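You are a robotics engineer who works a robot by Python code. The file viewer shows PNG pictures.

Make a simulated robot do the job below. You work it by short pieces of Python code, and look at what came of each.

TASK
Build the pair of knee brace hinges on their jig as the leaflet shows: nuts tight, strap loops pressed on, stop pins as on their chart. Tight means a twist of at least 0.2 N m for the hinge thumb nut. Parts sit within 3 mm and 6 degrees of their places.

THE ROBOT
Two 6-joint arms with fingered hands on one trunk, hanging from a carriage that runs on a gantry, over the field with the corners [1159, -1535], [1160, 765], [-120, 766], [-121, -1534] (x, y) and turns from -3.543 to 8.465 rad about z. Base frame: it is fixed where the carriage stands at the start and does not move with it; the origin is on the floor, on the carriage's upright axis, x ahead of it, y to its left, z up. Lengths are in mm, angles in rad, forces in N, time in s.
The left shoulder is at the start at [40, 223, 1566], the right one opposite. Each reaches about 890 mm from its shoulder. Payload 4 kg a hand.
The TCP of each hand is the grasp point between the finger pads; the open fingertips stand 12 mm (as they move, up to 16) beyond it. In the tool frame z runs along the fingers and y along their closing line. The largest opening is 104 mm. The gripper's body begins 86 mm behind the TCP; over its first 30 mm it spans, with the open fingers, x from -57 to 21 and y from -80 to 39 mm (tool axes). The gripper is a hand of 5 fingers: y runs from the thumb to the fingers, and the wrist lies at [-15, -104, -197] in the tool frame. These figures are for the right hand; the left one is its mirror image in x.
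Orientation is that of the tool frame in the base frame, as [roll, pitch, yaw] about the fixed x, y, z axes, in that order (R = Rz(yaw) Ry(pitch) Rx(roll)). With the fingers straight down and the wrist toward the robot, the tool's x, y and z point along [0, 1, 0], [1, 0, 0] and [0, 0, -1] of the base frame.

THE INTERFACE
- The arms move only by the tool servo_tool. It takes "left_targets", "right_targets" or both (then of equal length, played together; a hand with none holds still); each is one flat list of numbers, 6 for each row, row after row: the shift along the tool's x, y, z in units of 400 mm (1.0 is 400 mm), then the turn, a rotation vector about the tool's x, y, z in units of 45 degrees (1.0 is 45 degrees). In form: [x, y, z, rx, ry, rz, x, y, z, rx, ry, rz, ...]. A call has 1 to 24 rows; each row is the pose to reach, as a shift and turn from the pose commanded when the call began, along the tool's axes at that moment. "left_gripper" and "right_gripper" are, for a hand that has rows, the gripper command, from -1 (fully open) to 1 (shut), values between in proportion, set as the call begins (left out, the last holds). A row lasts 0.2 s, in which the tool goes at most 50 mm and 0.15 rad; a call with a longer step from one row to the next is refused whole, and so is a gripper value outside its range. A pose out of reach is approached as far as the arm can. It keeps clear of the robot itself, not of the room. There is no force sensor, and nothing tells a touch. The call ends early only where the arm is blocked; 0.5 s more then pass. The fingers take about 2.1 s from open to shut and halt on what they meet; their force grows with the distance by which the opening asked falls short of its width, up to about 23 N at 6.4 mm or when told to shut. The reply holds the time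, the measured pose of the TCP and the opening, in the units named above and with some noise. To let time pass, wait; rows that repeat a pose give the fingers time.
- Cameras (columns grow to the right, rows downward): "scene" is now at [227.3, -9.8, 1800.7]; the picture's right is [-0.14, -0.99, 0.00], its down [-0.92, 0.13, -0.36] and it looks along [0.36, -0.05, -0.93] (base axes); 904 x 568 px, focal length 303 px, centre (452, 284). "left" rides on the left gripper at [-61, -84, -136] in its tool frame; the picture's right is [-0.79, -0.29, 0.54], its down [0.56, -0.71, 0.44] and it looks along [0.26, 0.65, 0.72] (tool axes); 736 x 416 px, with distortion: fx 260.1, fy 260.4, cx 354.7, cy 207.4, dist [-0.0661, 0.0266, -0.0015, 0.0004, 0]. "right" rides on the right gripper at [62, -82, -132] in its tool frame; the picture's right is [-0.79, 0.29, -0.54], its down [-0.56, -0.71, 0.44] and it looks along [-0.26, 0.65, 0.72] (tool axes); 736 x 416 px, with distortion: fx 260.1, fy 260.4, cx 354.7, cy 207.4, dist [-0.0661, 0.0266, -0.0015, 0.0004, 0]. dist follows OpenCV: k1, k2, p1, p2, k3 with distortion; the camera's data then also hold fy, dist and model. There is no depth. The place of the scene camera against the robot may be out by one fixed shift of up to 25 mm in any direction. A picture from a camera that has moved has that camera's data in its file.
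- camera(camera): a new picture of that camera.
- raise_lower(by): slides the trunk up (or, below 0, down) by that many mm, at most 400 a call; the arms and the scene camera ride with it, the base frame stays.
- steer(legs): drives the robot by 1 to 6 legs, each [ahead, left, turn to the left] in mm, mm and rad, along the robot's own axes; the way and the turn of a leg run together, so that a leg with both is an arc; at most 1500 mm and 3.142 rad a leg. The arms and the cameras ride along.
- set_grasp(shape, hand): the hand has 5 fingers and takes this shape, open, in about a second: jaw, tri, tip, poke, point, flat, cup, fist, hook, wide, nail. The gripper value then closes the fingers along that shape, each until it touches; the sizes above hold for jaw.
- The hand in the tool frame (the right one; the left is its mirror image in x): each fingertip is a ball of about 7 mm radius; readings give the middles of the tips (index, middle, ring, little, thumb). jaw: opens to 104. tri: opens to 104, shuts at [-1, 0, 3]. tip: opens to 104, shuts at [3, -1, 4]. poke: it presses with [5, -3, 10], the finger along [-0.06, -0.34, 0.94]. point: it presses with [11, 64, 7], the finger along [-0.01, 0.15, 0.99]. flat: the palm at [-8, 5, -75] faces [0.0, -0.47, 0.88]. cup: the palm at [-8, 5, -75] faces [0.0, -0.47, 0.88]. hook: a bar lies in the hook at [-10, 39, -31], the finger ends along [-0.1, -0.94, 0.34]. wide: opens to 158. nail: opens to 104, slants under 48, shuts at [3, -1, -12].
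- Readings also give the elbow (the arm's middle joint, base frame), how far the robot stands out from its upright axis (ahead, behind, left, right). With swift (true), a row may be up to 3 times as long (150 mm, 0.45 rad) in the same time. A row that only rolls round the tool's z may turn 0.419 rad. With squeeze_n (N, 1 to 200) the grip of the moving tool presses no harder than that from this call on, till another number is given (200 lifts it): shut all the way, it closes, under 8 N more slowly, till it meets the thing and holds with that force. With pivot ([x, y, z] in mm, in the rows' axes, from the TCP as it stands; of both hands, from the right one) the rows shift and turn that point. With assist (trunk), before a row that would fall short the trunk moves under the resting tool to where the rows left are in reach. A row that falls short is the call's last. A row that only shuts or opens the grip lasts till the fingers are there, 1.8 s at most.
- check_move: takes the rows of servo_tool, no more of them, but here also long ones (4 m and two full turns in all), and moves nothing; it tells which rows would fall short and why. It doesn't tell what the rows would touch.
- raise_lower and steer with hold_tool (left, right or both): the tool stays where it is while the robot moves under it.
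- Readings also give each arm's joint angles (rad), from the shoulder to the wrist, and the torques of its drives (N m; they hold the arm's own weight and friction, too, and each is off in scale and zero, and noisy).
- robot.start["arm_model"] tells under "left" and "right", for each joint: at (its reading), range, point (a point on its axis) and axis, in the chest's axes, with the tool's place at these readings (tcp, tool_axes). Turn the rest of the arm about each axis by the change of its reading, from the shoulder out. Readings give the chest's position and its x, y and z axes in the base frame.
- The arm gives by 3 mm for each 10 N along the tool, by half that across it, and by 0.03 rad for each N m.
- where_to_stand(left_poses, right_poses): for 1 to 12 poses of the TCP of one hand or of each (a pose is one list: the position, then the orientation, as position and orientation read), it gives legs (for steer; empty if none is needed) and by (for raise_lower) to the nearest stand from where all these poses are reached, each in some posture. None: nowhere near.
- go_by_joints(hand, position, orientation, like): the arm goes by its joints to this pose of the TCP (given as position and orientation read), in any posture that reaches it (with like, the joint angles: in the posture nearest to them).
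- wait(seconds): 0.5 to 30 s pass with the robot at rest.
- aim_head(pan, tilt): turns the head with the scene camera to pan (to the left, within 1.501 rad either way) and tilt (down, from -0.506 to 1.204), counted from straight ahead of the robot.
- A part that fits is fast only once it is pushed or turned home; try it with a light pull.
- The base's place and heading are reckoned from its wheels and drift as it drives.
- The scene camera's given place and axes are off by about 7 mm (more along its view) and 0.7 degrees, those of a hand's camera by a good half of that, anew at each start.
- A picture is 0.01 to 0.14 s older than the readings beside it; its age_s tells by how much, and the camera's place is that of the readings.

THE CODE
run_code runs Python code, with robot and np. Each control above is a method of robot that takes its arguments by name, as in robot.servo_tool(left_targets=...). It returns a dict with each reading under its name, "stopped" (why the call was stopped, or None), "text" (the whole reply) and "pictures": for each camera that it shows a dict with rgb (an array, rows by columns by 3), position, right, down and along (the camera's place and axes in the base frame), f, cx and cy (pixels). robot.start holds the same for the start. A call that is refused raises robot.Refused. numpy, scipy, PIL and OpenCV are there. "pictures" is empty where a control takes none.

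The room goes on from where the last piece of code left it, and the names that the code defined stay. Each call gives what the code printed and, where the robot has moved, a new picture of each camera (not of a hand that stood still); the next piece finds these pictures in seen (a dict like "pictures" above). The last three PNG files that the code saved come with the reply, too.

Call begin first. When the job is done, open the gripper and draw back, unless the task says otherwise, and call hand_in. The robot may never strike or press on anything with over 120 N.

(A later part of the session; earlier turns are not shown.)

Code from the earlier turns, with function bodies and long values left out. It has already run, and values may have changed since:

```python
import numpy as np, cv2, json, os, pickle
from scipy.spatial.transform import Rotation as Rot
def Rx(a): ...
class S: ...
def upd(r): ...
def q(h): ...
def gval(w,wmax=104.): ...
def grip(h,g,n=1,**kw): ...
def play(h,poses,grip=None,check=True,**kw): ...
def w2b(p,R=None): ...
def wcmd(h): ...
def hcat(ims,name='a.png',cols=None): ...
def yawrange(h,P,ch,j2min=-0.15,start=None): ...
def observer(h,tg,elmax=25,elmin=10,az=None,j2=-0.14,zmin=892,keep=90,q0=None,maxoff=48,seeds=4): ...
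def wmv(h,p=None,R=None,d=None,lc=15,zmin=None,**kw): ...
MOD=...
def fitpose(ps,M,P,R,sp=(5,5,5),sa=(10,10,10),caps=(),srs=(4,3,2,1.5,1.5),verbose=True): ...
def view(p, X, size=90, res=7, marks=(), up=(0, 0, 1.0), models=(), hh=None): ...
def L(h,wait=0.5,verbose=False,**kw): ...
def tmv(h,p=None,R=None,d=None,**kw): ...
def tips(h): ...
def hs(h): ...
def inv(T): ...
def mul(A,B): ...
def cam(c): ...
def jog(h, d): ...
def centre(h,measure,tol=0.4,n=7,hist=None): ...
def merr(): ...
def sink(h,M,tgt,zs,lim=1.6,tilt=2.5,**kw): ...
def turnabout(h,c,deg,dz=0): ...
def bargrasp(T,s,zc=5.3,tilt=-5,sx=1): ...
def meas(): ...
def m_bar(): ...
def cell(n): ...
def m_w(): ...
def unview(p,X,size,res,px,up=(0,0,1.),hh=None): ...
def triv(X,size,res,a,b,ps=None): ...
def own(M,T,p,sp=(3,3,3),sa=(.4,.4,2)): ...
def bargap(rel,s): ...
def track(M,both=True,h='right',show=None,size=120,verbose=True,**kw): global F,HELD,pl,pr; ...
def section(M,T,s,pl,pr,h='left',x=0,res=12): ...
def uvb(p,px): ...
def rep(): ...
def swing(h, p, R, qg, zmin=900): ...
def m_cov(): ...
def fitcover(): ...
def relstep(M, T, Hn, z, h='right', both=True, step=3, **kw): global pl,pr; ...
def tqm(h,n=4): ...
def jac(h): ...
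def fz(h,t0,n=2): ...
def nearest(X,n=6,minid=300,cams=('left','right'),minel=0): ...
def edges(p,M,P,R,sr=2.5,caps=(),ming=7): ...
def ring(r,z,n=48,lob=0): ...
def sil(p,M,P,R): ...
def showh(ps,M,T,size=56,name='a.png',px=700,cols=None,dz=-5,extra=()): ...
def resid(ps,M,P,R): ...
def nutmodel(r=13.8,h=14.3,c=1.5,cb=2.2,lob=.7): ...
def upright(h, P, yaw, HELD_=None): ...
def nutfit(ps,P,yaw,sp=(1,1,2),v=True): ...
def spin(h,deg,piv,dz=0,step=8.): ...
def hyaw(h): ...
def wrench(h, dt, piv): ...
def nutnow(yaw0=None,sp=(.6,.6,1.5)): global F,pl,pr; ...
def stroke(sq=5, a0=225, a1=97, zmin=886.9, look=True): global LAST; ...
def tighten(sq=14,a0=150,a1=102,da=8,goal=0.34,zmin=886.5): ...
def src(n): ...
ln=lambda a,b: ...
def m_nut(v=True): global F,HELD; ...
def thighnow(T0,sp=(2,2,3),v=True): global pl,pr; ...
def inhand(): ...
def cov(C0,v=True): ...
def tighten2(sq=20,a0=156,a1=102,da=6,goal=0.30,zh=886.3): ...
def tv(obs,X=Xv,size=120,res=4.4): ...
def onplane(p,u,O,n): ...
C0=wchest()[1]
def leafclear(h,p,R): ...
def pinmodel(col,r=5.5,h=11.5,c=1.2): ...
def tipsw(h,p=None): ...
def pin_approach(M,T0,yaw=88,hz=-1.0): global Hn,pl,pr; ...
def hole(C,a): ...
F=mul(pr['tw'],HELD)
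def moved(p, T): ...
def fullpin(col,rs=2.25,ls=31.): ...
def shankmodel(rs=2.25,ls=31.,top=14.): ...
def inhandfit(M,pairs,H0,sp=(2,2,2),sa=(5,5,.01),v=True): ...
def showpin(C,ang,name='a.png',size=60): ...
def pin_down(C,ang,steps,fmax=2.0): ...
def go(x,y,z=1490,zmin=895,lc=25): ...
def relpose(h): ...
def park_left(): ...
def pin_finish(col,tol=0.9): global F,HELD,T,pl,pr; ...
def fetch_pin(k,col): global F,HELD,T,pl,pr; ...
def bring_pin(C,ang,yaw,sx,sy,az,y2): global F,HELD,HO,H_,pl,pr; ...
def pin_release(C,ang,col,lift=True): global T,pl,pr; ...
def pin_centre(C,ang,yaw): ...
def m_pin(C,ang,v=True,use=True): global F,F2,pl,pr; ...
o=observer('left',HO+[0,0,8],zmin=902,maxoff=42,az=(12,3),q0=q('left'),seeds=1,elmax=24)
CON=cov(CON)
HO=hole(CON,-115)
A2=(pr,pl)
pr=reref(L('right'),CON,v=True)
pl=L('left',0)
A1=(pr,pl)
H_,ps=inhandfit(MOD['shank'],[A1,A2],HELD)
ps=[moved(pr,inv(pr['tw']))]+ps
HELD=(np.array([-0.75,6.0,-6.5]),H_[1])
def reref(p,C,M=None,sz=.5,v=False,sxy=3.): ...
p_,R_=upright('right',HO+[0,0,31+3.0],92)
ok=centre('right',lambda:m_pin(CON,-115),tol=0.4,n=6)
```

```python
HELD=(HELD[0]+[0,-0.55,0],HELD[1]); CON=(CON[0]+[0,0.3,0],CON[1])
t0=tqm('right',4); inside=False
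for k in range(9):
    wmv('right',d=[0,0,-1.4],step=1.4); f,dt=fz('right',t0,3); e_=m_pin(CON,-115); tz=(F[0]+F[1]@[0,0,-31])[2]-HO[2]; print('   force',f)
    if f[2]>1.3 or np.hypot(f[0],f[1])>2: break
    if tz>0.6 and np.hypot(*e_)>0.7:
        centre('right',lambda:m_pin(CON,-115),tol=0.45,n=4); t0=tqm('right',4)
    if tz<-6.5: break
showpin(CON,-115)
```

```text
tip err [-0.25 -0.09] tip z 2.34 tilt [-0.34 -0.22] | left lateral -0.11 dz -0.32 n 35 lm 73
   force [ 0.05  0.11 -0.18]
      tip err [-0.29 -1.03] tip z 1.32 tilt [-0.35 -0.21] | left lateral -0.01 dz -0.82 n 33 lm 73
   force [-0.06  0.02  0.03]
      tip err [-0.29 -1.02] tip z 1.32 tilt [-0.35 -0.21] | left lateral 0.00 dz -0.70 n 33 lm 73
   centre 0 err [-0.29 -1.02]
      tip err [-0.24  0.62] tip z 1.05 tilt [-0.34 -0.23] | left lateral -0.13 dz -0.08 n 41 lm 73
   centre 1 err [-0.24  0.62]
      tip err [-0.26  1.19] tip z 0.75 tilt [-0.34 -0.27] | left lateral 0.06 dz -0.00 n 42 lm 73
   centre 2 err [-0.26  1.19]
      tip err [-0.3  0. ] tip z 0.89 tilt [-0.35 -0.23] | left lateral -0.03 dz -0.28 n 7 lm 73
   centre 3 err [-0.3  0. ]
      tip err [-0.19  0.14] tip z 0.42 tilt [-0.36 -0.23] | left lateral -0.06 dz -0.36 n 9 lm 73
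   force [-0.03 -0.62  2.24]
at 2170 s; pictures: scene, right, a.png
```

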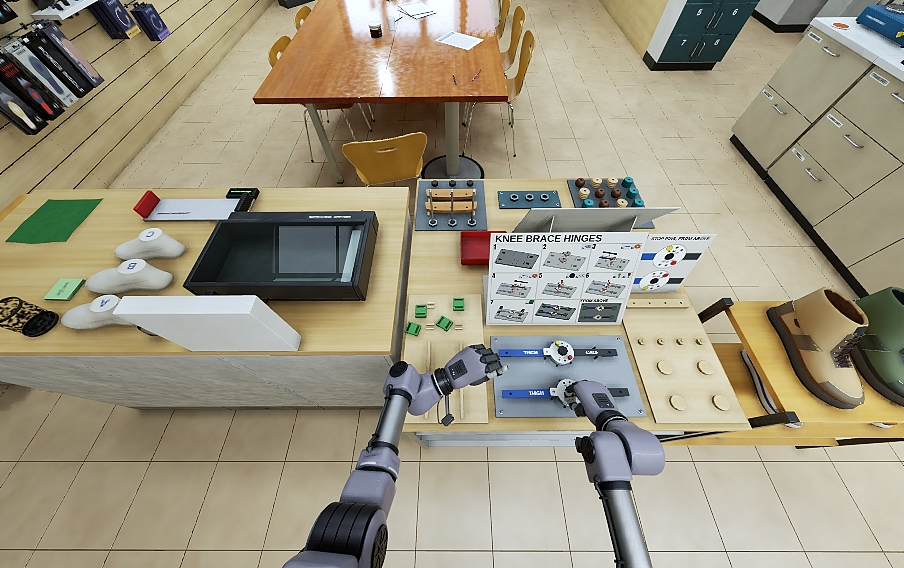

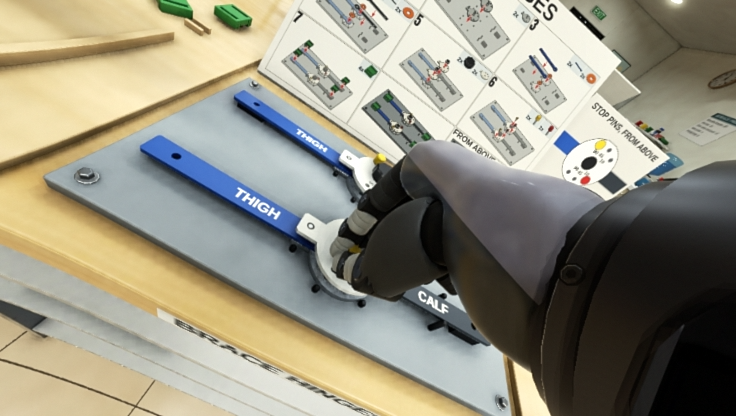

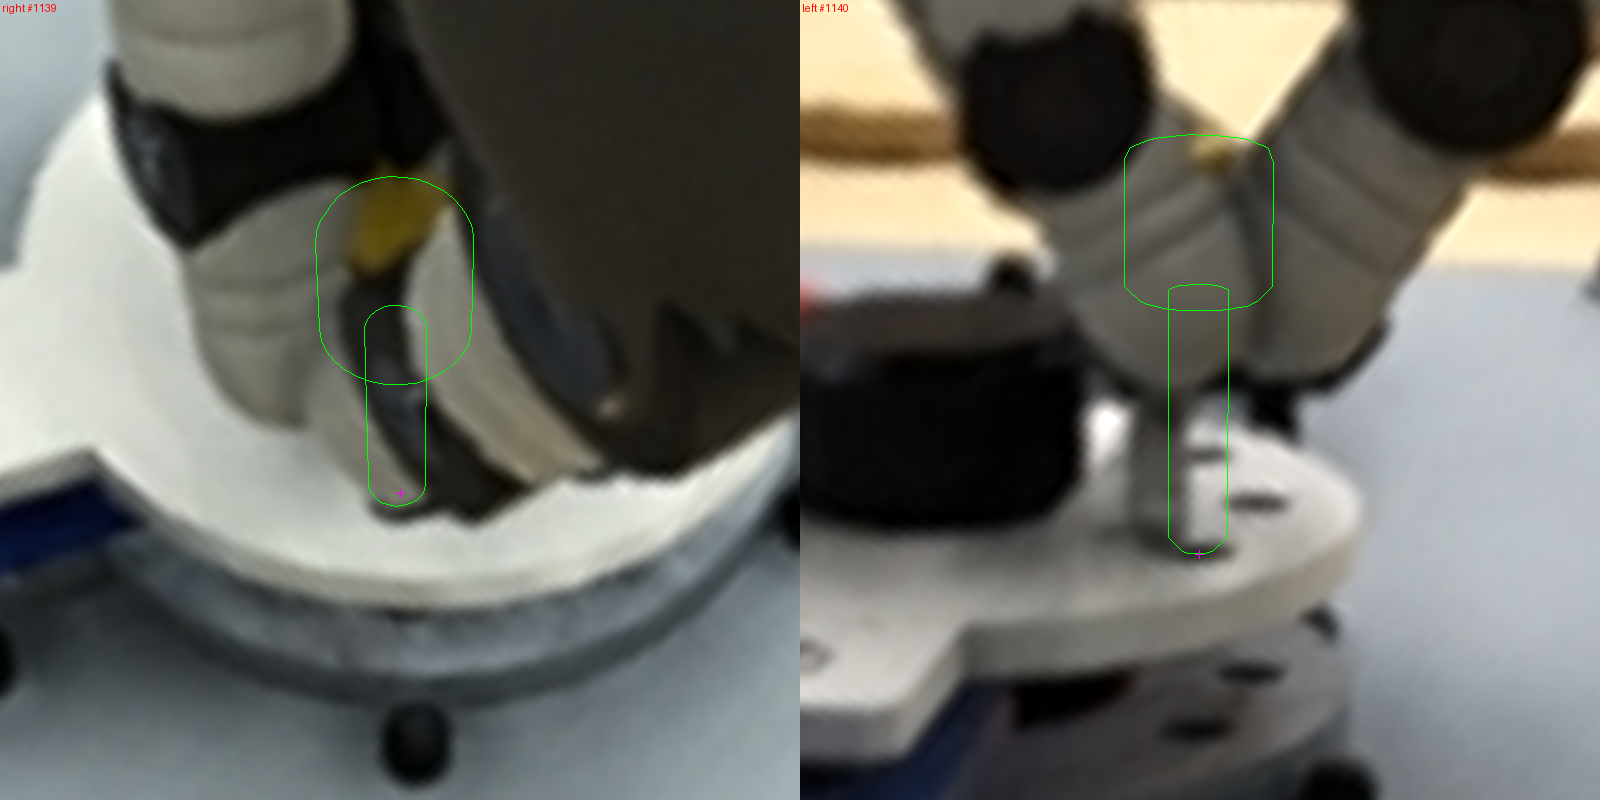

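```python
hs('right')
wmv('right',d=[0,0,3],step=1.5); grip('right',1.0,squeeze_n=2.5); upd(robot.wait(seconds=0.5)); hs('right')
pr=L('right'); pl=L('left',0); ims=[view(p,HO+[0,0,14],50,8) for p in (pr,pl)]
wmv('right',d=[0,0,30],step=4); pr=L('right'); pl=L('left',0); A2=(pr,pl); hs('right')
F=mul(pr['tw'],HELD); hcat(ims+[view(p,F[0]+[0,0,-15],50,8,marks=sil(p,MOD['red'],*F)) for p in (pr,pl)],'a.png',4)
```

```text
right t 2170.4 meas-cmd [-0.07  1.68  1.7 ] [ 0.07 -0.17  0.  ] w 0.0 tq [ 4.86  1.75  7.33 -0.64  0.44 -0.09] tips [[5.8, 5.9, 3.1], [-10.4, 1.1, 2.5], [-0.6, -2.6, 1.0]]
right t 2172.3 meas-cmd [ 0.62 -0.12 -0.2 ] [ 0.07 -0.17  0.  ] w 0.0 tq [ 5.05  1.44  7.94 -0.64  0.71 -0.11] tips [[6.3, 6.0, 3.8], [-9.8, 2.1, 2.8], [0.7, -3.7, 1.9]]
right t 2175.4 meas-cmd [ 0.42 -0.22 -1.1 ] [ 0.07 -0.17  0.  ] w 0.0 tq [ 5.04  1.89  7.93 -0.65  0.66 -0.08] tips [[6.3, 6.0, 3.8], [-9.8, 2.1, 2.8], [0.7, -3.7, 1.9]]
at 2175 s; pictures: scene, right, a.png
```

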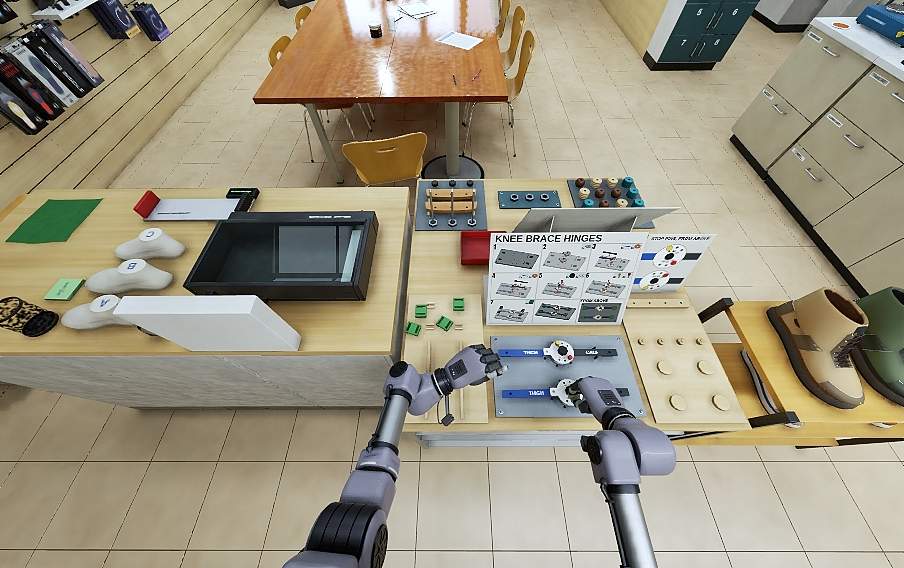

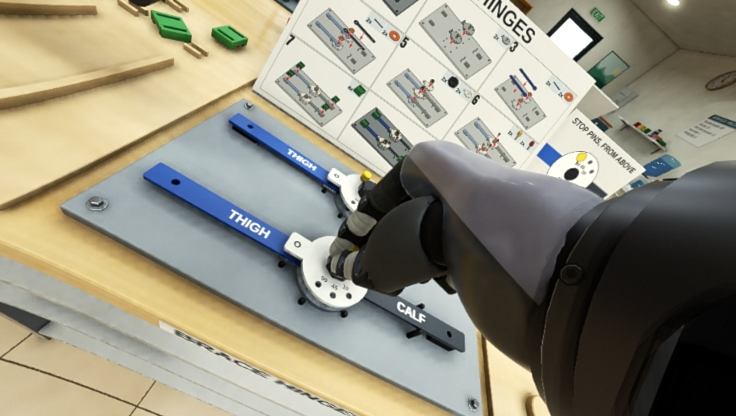

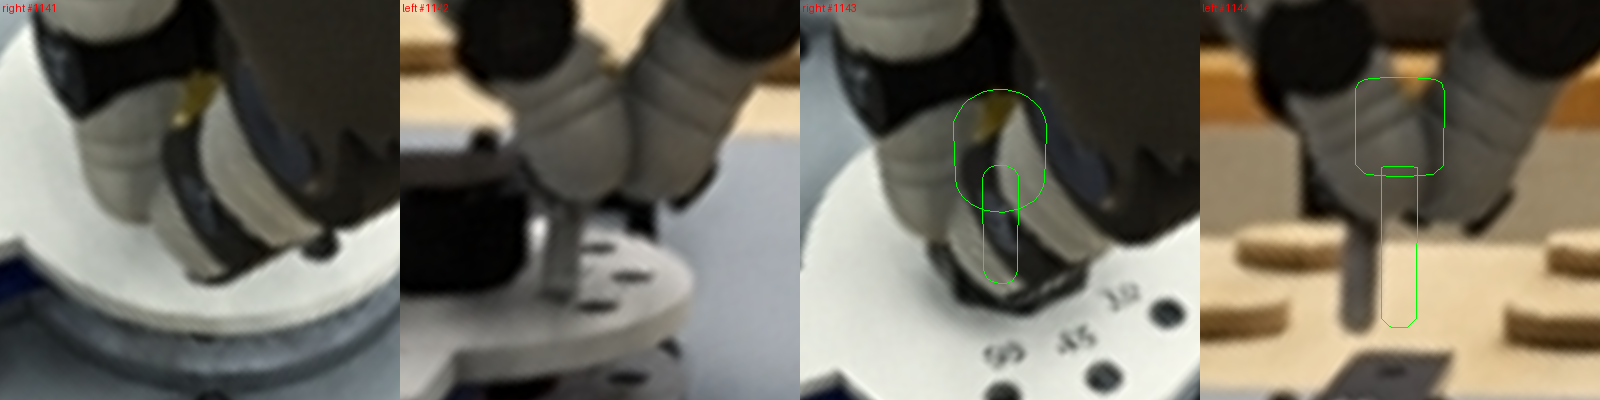

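```python
H0=(HELD[0]+[0,5.2,0.3],HELD[1])
spin('right',75,(-1.7,6.0)); pr=reref(L('right'),CON,v=True); pl=L('left',0); A1=(pr,pl); spin('right',-75,(-1.7,6.0)); pr=L('right'); pl=L('left',0); A3=(pr,pl); hs('right')
H1,ps=inhandfit(MOD['shank'],[A1,A2],H0); H_,ps=inhandfit(MOD['shank'],[A1,A3],H1)
ps=[moved(pr,inv(pr['tw']))]+ps
hcat([view(p,H_[0]+[0,0,15],50,10,marks=sil(p,MOD['red'],*H_),up=(0,0,-1.)) for p in ps],'a.png',3)
```

```text
reref [ 0.28 -1.41  0.53] 74
right t 2181.3 meas-cmd [-0.87  0.98  1.1 ] [-0.05 -0.06  0.01] w 0.0 tq [ 5.15  1.65  8.22 -0.6   0.64 -0.11] tips [[6.3, 6.0, 3.8], [-10.2, 1.1, 2.6], [0.7, -3.7, 1.9]]
   in hand [-0.99  9.08 -6.25] tip [-4.01  7.58 24.57] axis [5.58 2.77] n [52, 51] res [ 0.16 -0.03]
   in hand [-0.78  9.56 -6.36] tip [-2.23 11.88 24.52] axis [ 2.69 -4.29] n [53, 52] res [0.17 0.01]
at 2181 s; pictures: scene, a.png
```

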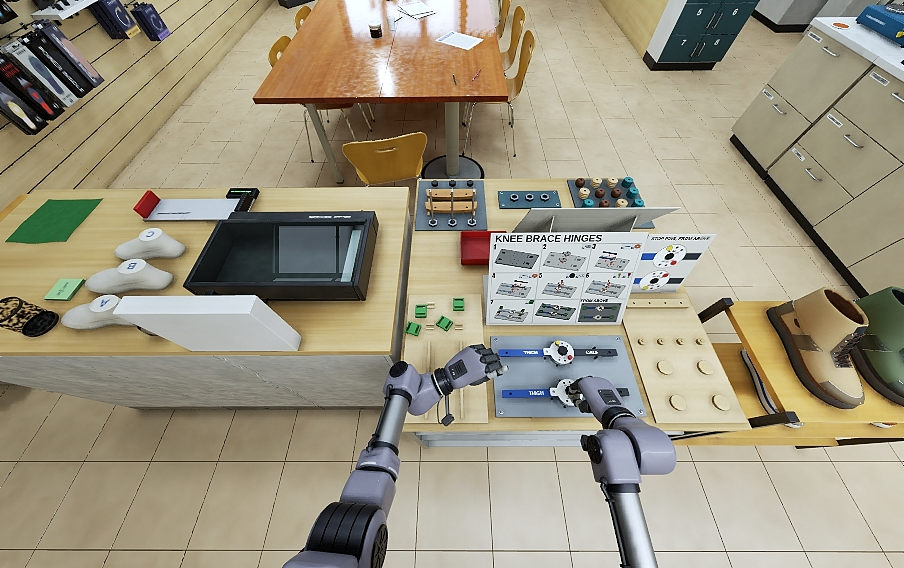

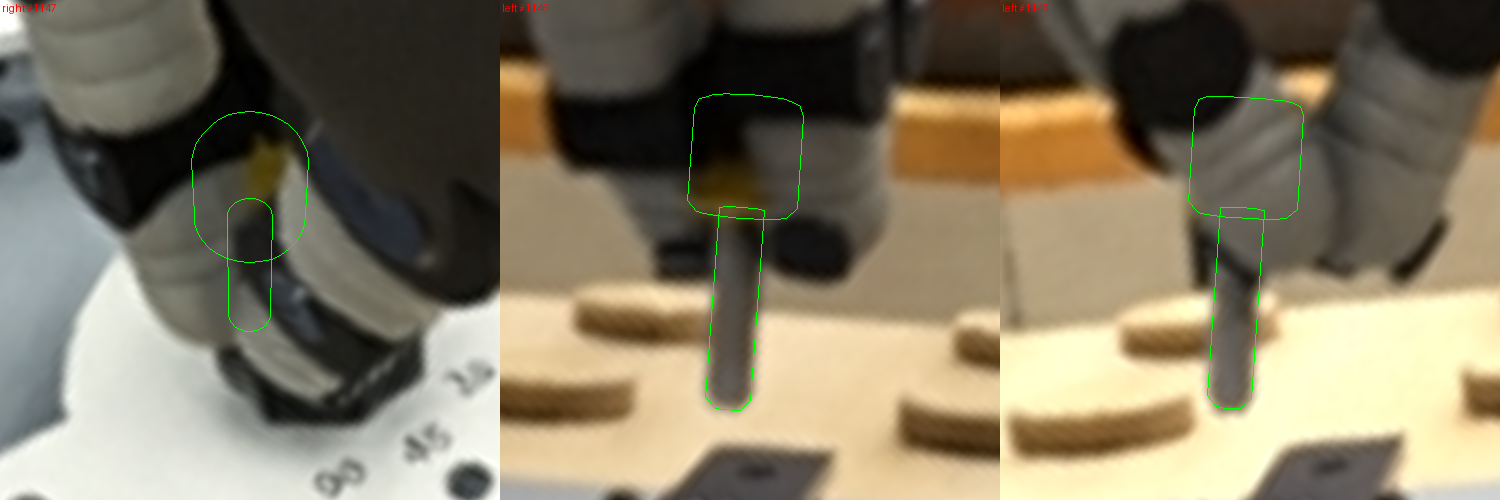

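```python
def wedge_track(v=True):
    global HELD,pr,pl,F
    pr=reref(L('right'),CON); pl=L('left',0); b=moved(dict(pl,caps=[]),inv(pr['tw'])); best=None; Ms=shankmodel(2.25,31,20.5); Ms['V']=[np.vstack([ring(7,0,16),ring(7,-20.5,16)]),Ms['V'][1]]
    for da in (0,-3,-6,3,-10):
        for sg in (1,):
            H0=(HELD[0],Rx(da)@HELD[1]); H1=fitpose([b],Ms,*H0,sp=(.01,.7,.4),sa=(3,.01,.01),srs=(2.5,2,1.5),verbose=False); E_=edges(b,Ms,*H1,.8); sc=E_[3].sum()
            if best is None or sc>best[0]+1: best=(sc,H1)
    if best[0]>8: HELD=best[1]
    F=mul(pr['tw'],HELD); tip=F[0]+F[1]@[0,0,-30]
    if v: print('t %.1f score %.0f head'%(S.r['time'],best[0]),HELD[0],'tip in hand',HELD[0]+HELD[1]@[0,0,-31],'| err',(tip-HO)[:2],'tip z %.1f'%(tip[2]-1-HO[2]),'tilt',np.degrees(F[1][:2,2]))
    return (tip-HO)[:2]
HELD=(np.array([-0.9,9.5,-6.3]),Rot.from_rotvec(np.radians([0,0,0])).as_matrix()@H_[1])
ax=np.array([np.sin(np.radians(4.0)),np.sin(np.radians(-4.3)),-1]); ax/=np.linalg.norm(ax); v_=np.cross(HELD[1][:,2],ax); HELD=(HELD[0],Rot.from_rotvec(v_).as_matrix()@HELD[1])
wedge_track(); ims=[view(pl,F[0]+[0,0,-18],50,8,marks=sil(pl,MOD['red'],*F))]
tmv('right',*upright('right',HO+[0,0,31+33],92),step=5); wedge_track(); ims.append(view(pl,F[0]+[0,0,-18],50,8,marks=sil(pl,MOD['red'],*F)))
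wedge_track(); ims.append(view(pl,F[0]+[0,0,-18],50,8,marks=sil(pl,MOD['red'],*F))); ims.append(view(pr,F[0]+[0,0,-18],50,8,marks=sil(pr,MOD['red'],*F)))
hcat(ims,'a.png',4); hs('right')
```

```text
t 2181.8 score 31 head [-0.9   9.19 -5.94] tip in hand [-3.05 11.22 24.92] | err [-1.65  9.7 ] tip z 32.7 tilt [ 1.72 -9.65]
t 2183.1 score 35 head [-0.9   9.18 -6.18] tip in hand [-3.05 11.52 24.65] | err [-0.43  0.6 ] tip z 32.8 tilt [ 0.02 -0.81]
t 2183.6 score 35 head [-0.9   9.27 -6.21] tip in hand [-3.05 11.5  24.63] | err [-0.36  0.58] tip z 32.8 tilt [ 0.01 -0.63]
right t 2183.6 meas-cmd [-1.14  1.09 -0.2 ] [ 0.16 -0.02  0.13] w 0.0 tq [ 5.94  1.57  8.12 -0.67  0.56 -0.08] tips [[6.3, 6.0, 3.8], [-10.2, 1.1, 2.6], [0.7, -3.7, 1.9]]
at 2184 s; pictures: scene, right, a.png
```

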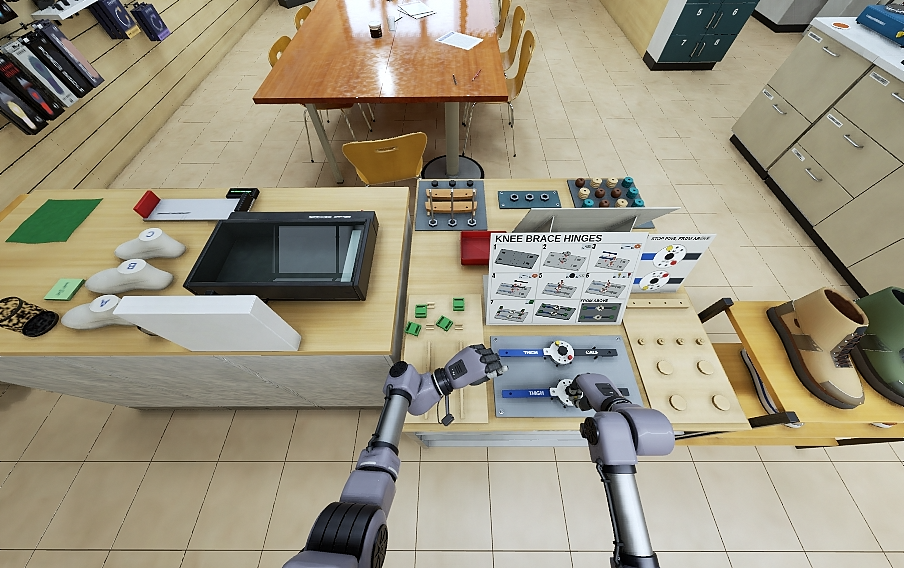

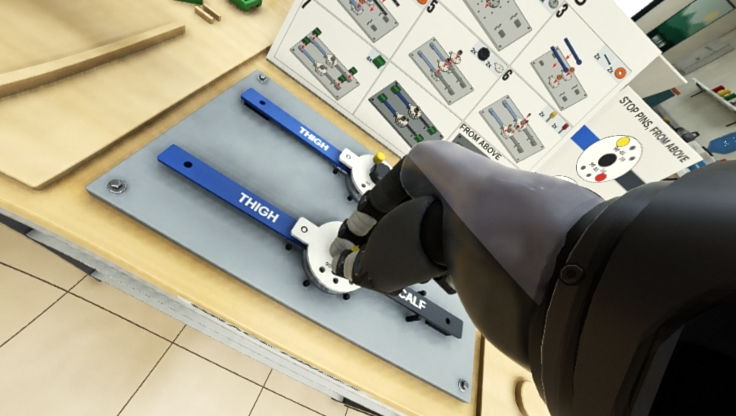

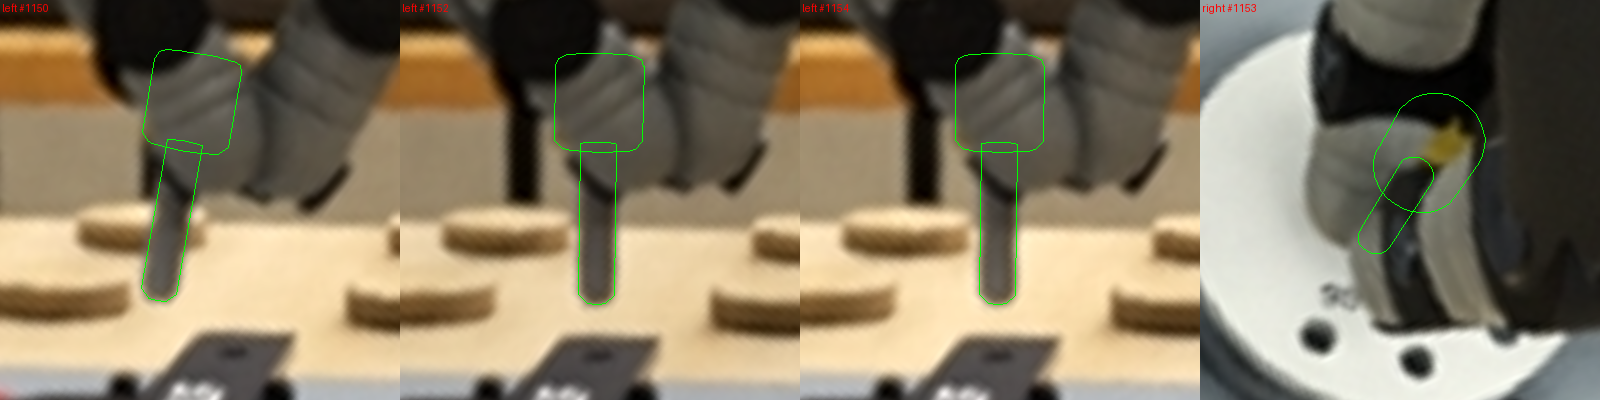

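```python
A3=(pr,pl); PV=(-3.,11.)
spin('right',42,PV); pr=reref(L('right'),CON,v=True); pl=L('left',0); A4=(pr,pl); print(pr['nlm'])
spin('right',40,PV); pr=reref(L('right'),CON,v=True); pl=L('left',0); A5=(pr,pl)
spin('right',-82,PV); pr=reref(L('right'),CON,v=True); pl=L('left',0); A6=(pr,pl); hs('right')
Ms=shankmodel(2.25,31,20.5); Ms['V']=[np.vstack([ring(7,0,16),ring(7,-19.5,16)]),Ms['V'][1]]
for prs in ([A3,A4],[A6,A4],[A6,A5],[A6,A4,A5]): H_,ps=inhandfit(Ms,prs,HELD,sp=(1,1,1),sa=(4,4,.01))
hcat([view(p,H_[0]+[0,0,15],50,10,marks=sil(p,MOD['red'],*H_),up=(0,0,-1.)) for p in ps],'a.png',3)
```

```text
reref [ 0.33 -0.38 -0.07] 51
29
      reref [ 1.6  -0.58  0.11] 43
      reref [ 0.17 -0.61 -0.05] 56
right t 2190.9 meas-cmd [-0.14  1.09  0.8 ] [ 0.44  0.16 -0.06] w 0.0 tq [ 6.56  1.65  7.89 -0.62  0.5  -0.12] tips [[6.2, 5.6, 3.8], [-10.2, 1.1, 2.6], [0.7, -3.7, 1.9]]
   in hand [-1.24  9.51 -6.18] tip [-2.74 11.44 24.72] axis [ 2.77 -3.57] n [39, 40] res [ 0.1  -0.05]
   in hand [-0.85  9.96 -6.27] tip [-1.16 12.5  24.62] axis [ 0.58 -4.69] n [40, 41] res [ 0.08 -0.03]
   in hand [-1.19  9.88 -6.48] tip [-1.6  12.55 24.4 ] axis [ 0.75 -4.94] n [40, 40] res [ 0.1  -0.03]
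   in hand [-1.29  9.93 -6.36] tip [-1.48 12.44 24.54] axis [ 0.35 -4.65] n [40, 41, 40] res [ 0.16 -0.02]
at 2191 s; pictures: scene, a.png
```

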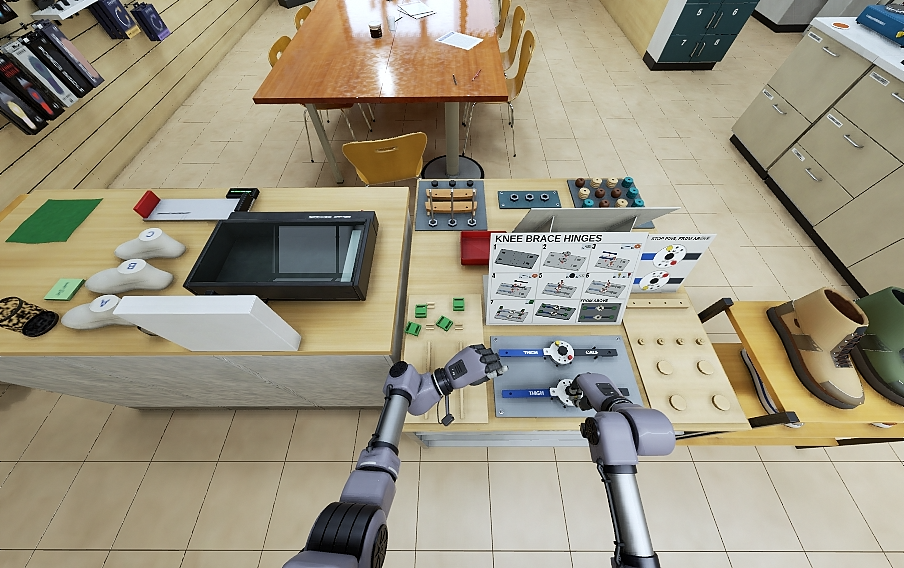

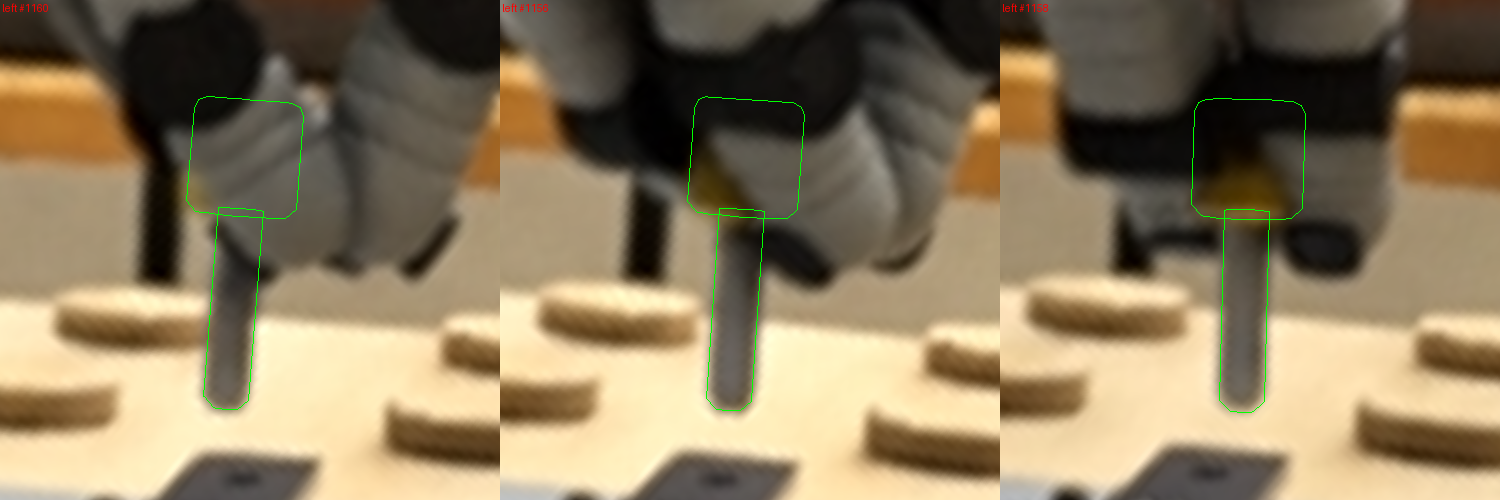

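```python
ax=np.array([np.sin(np.radians(1.2)),np.sin(np.radians(-4.8)),-1]); ax/=np.linalg.norm(ax); v_=np.cross(H_[1][:,2],ax); HELD=(np.array([-1.25,9.95,-6.35]),Rot.from_rotvec(v_).as_matrix()@H_[1])
print(HELD[0]+HELD[1]@[0,0,-31])
tmv('right',*upright('right',HO+[0,0,31+4.0],92),step=5)
ok=centre('right',wedge_track,tol=0.45,n=5); print(ok); showpin(CON,-115)
```

```text
[-1.9  12.53 24.54]
t 2193.0 score 26 head [-1.25 10.22 -5.88] tip in hand [-1.9  12.66 25.01] | err [-0.93  0.06] tip z 3.1 tilt [-0.12  0.39]
   centre 0 err [-0.93  0.06]
t 2194.5 score 24 head [-1.25 10.38 -5.69] tip in hand [-1.9  12.77 25.21] | err [ 0.11 -0.03] tip z 2.9 tilt [-0.1   0.51]
   centre 1 err [ 0.11 -0.03]
True
at 2194 s; pictures: scene, right, a.png
```

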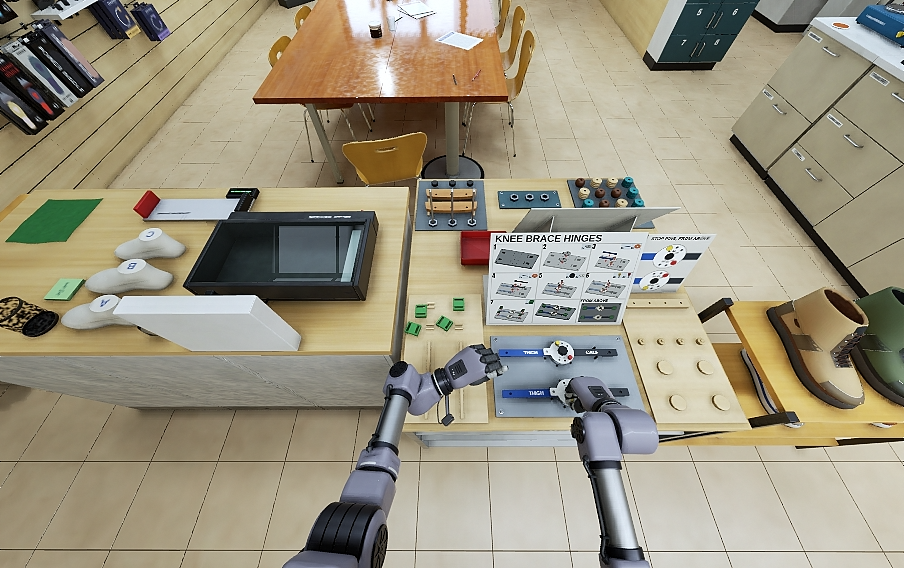

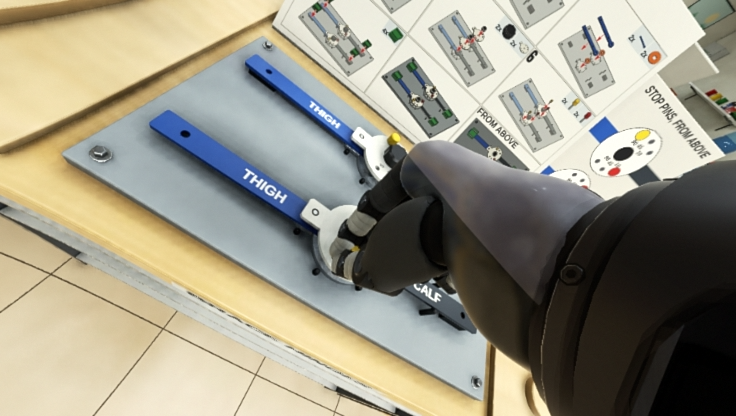

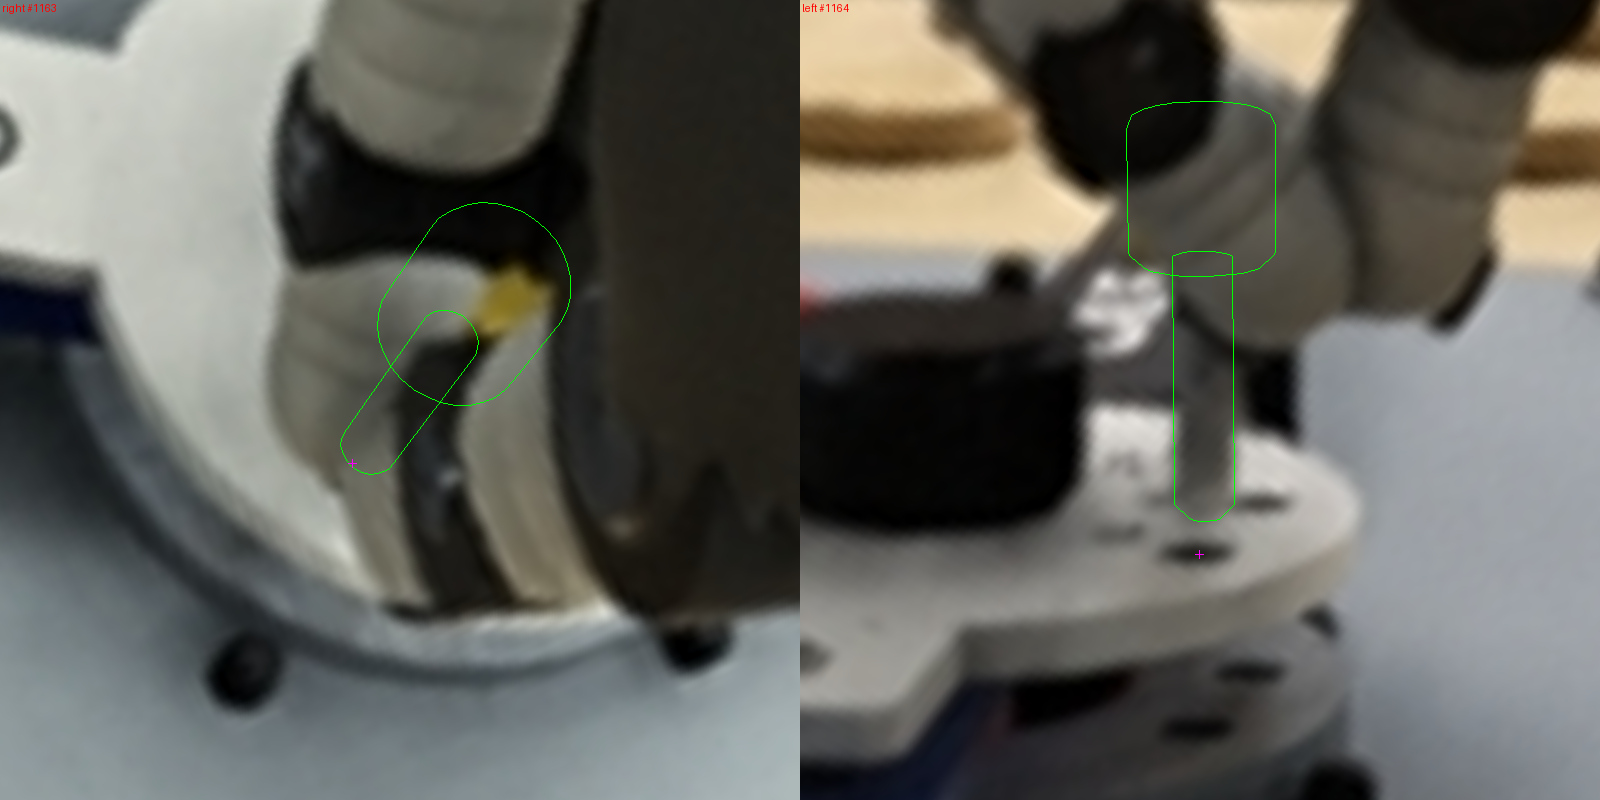

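```python
HO=hole(CON,-115)+[0,0.1,0]; t0=tqm('right',2); ims=[]
for k in range(7):
    wmv('right',d=[0,0,-1.7],step=1.7); f,dt=fz('right',t0,1); Hs=HELD; e_=wedge_track(); tz=(F[0]+F[1]@[0,0,-31])[2]-HO[2]; print('   force',f)
    if tz<0: HELD=(np.r_[HELD[0][:2],Hs[0][2]],HELD[1])
    ims.append(view(pl,HO+[0,0,8],40,10,marks=sil(pl,MOD['red'],*F)))
    if f[2]>1.3: break
    if tz>0.7 and np.hypot(*e_)>0.75: centre('right',wedge_track,tol=0.45,n=3)
    if tz<-5: break
hcat(ims,'a.png',4)
```

```text
t 2197.2 score 25 head [-1.25 10.54 -4.03] tip in hand [-1.9  12.88 26.87] | err [ 0.15 -0.46] tip z -0.3 tilt [-0.12  0.59]
   force [ 0.04  0.51 -0.85]
t 2198.7 score 27 head [-1.25 10.28 -4.9 ] tip in hand [-1.9  12.87 25.98] | err [ 0.12 -0.37] tip z -0.5 tilt [-0.1   0.11]
   force [-0.01  0.37 -0.54]
t 2200.5 score 26 head [-1.25  9.57 -6.97] tip in hand [-1.9  12.84 23.85] | err [ 0.13 -0.4 ] tip z -0.7 tilt [-0.07 -1.12]
   force [ 0.13  0.37 -0.34]
t 2202.3 score 11 head [-1.25  9.7  -5.7 ] tip in hand [-1.9  12.98 25.12] | err [ 0.12 -0.13] tip z -3.7 tilt [-0.07 -1.14]
   force [-0.11  0.   -0.1 ]
t 2203.8 score 9 head [-1.25  9.74 -5.69] tip in hand [-1.9  12.82 25.15] | err [ 0.17 -0.19] tip z -4.9 tilt [-0.07 -0.82]
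   force [-0.1  -0.15  0.12]
t 2205.5 score 4 head [-1.25  9.74 -5.69] tip in hand [-1.9  12.82 25.15] | err [ 0.21 -0.39] tip z -7.1 tilt [-0.06 -0.77]
   force [-0.24 -0.01  0.22]
at 2206 s; pictures: scene, right, a.png
```

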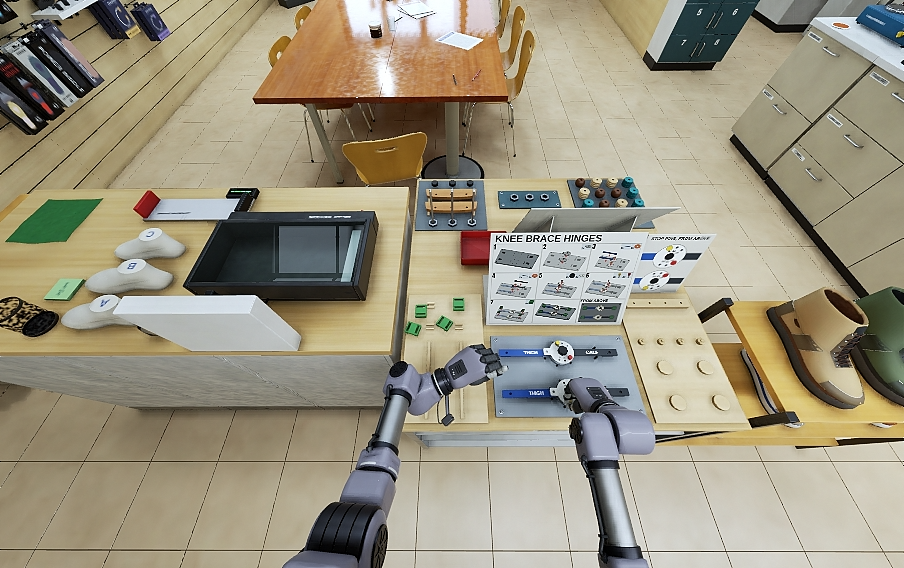

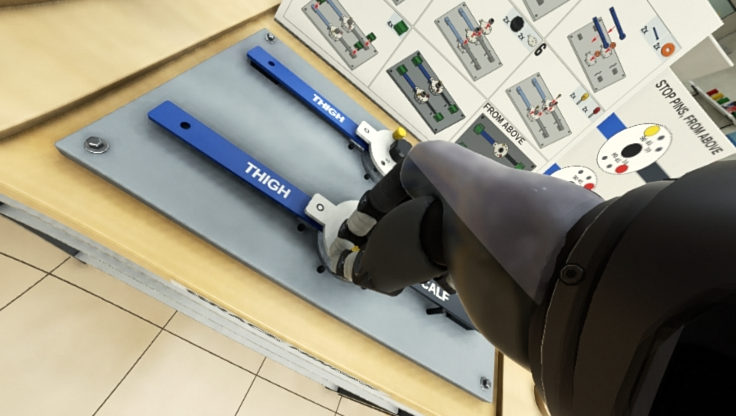

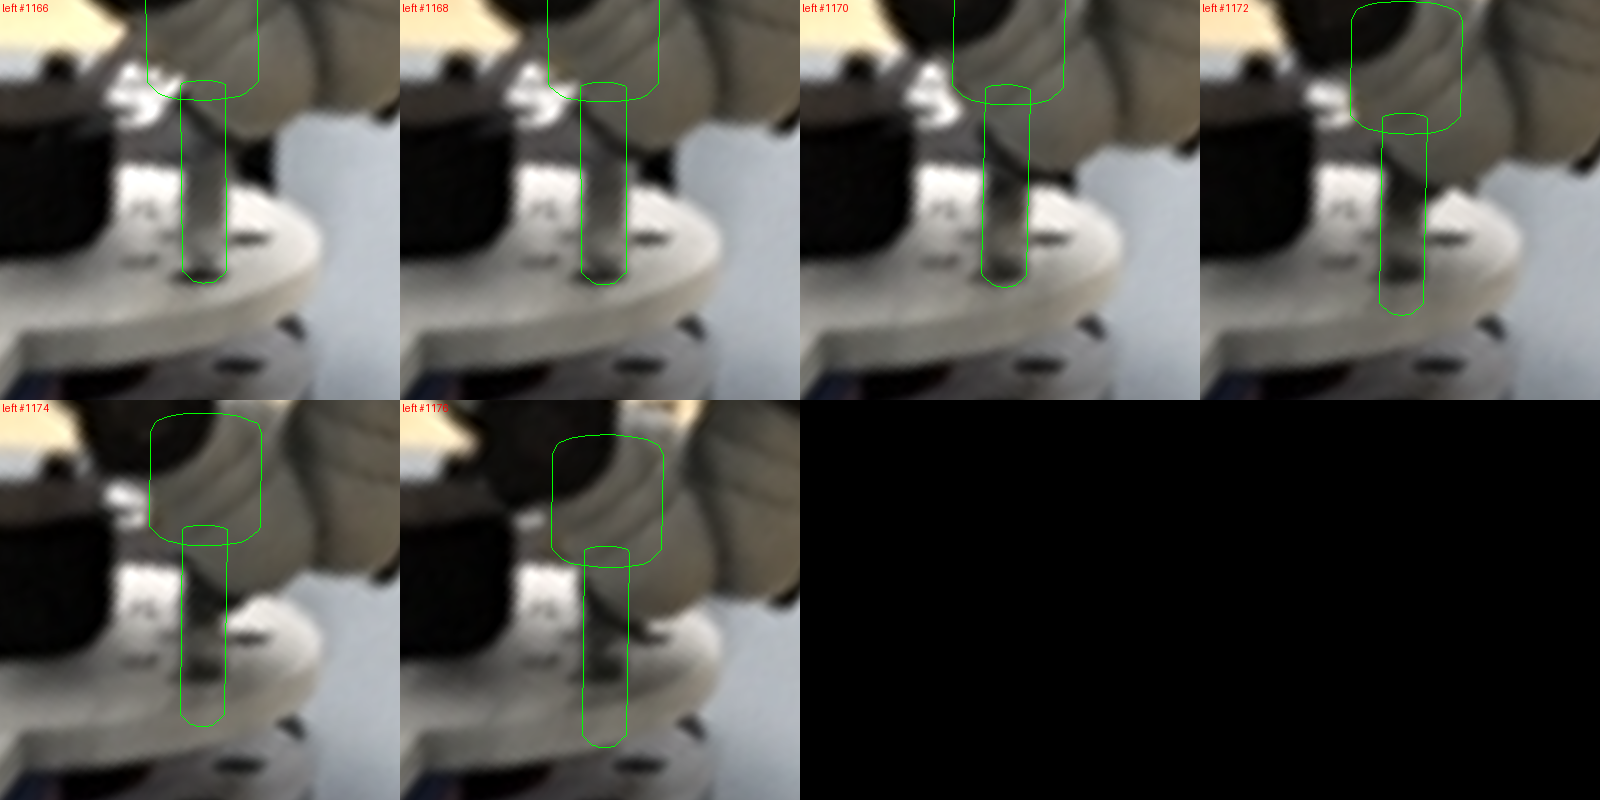

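```python
wmv('right',d=[0,0,-2.4],step=1.2); f,dt=fz('right',t0,2); print(f); ims=[]
pl=L('left',0); ims.append(view(pl,HO+[0,0,4],50,8))
if f[2]<2:
    for k in range(7):
        wmv('right',d=[0,-2.0,0],step=1.0); f,dt=fz('right',t0,2); pl=L('left',0); ims.append(view(pl,HO+[0,0,4],50,8)); print(k,f)
        if np.hypot(f[0],f[1])>4: break
hcat(ims,'a.png',4)
```

```text
[-0.09  0.06 -0.13]
0 [-0.17  0.34 -0.22]
1 [-0.07  0.51  0.38]
2 [ 0.11  0.93 -0.47]
3 [-0.01  1.19 -0.18]
4 [0.2  2.09 0.18]
5 [ 0.19  2.66 -0.61]
6 [ 0.3   2.78 -1.25]
at 2219 s; pictures: scene, right, a.png
```

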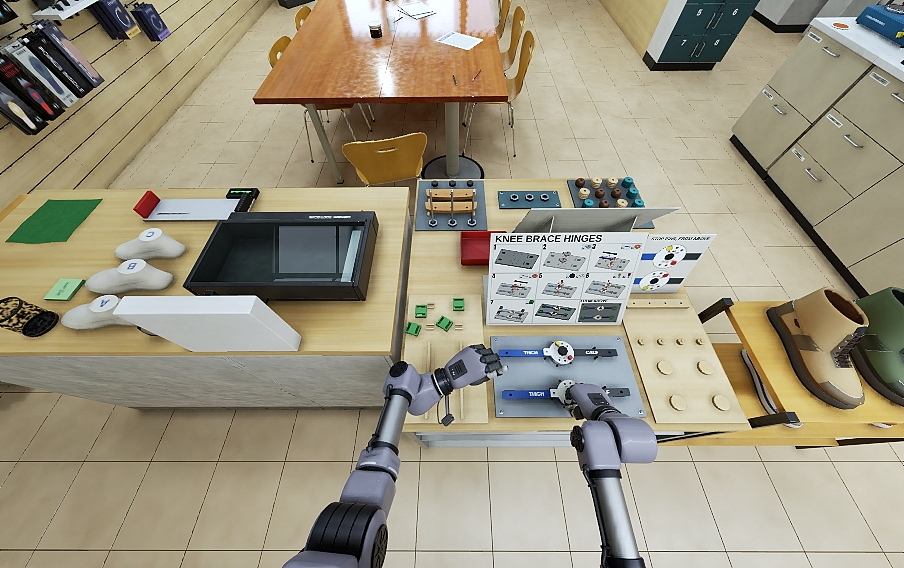

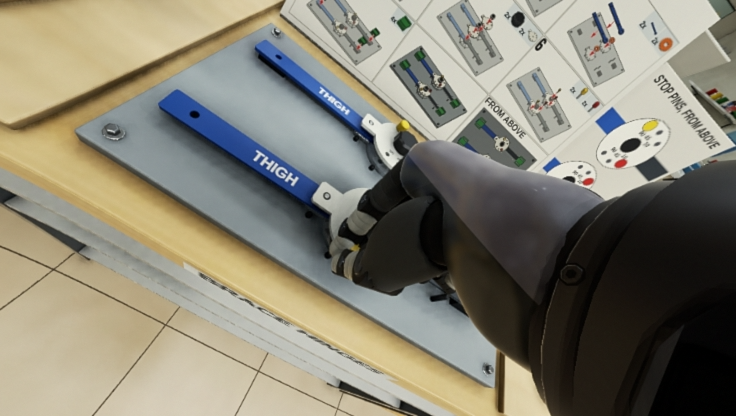

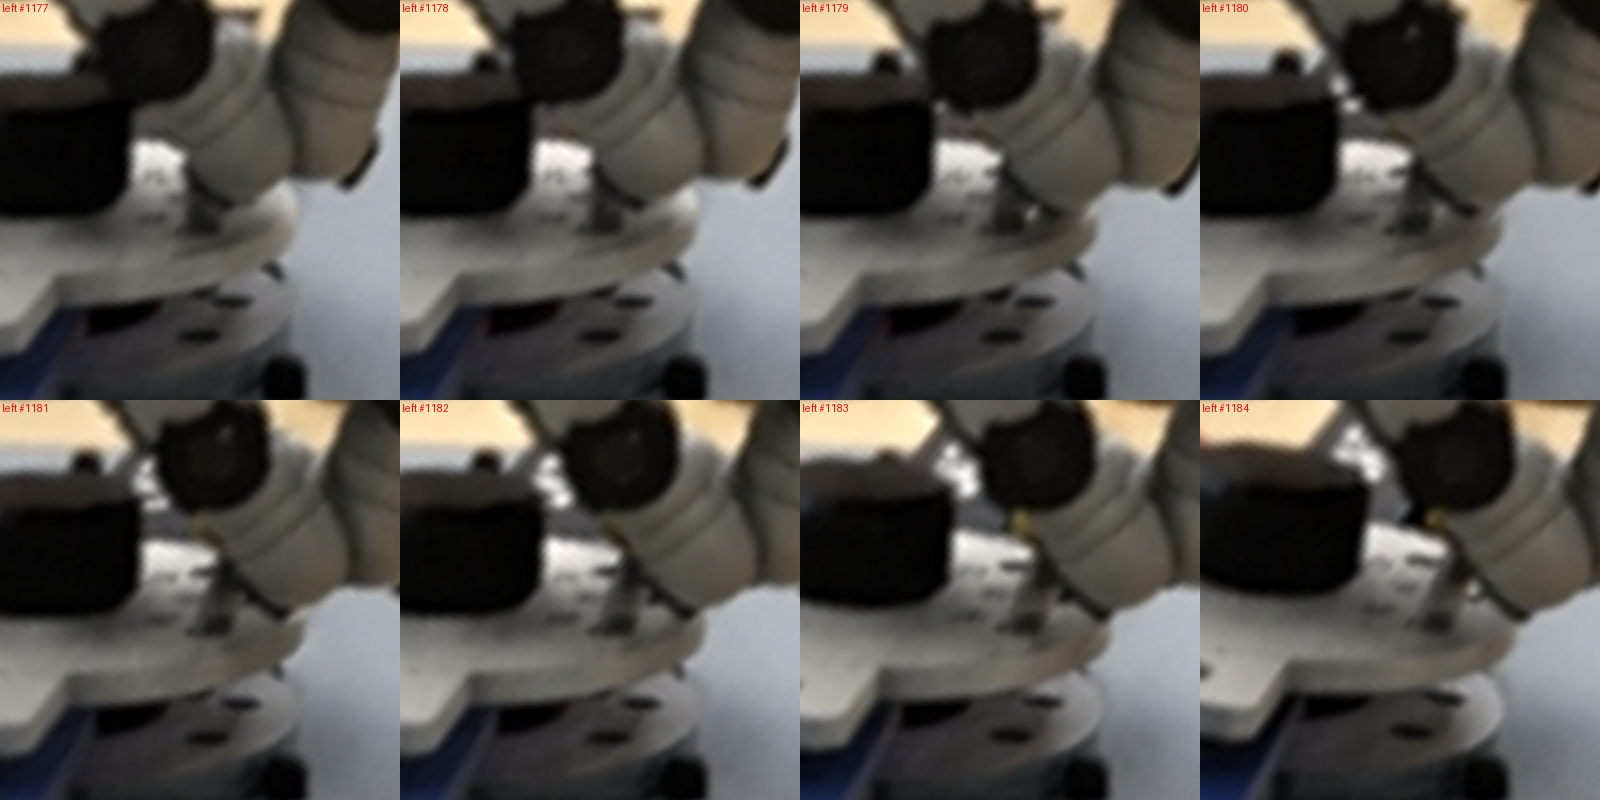

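```python
ims=[]
def pic(tag=''):
    global pl
    pl=L('left',0); ims.append(view(pl,HO+[0,-4,6],60,6.6))
for k in range(3):
    wmv('right',d=[0,3.3,0],step=1.1); f,dt=fz('right',t0,2); print(k,f); pic()
hs('right')
y0=tips('right')[:2,1].mean(); print(y0)
p0,R0=wcmd('right'); g_=2.
play('right',[w2b(p0+[0,-2,0],R0),w2b(p0+[0,-4,0],R0)],gval(2),squeeze_n=2.5); f,dt=fz('right',t0,2); print(f); hs('right'); pic()
hcat(ims,'a.png',4)
```

```text
0 [ 0.07  1.7  -0.49]
1 [-0.09  0.44 -0.06]
2 [ 0.41 -0.22 -0.26]
right t 2224.9 meas-cmd [-0.96  1.4   0.53] [ 0.28  0.03 -0.25] w 0.0 tq [ 6.42  0.52  7.99 -0.61  0.55 -0.07] tips [[6.5, 5.7, 3.9], [-10.1, 1.2, 2.9], [0.7, -3.7, 1.9]]
3.45
[ 0.28  1.18 -0.49]
right t 2226.8 meas-cmd [-0.96  1.2   1.23] [ 0.28  0.03 -0.25] w 0.0 tq [ 5.46  0.38  7.74 -0.66  0.34 -0.1 ] tips [[6.0, 5.7, 3.7], [-9.6, 1.5, 2.8], [0.7, -3.7, 1.9]]
at 2227 s; pictures: scene, right, a.png
```

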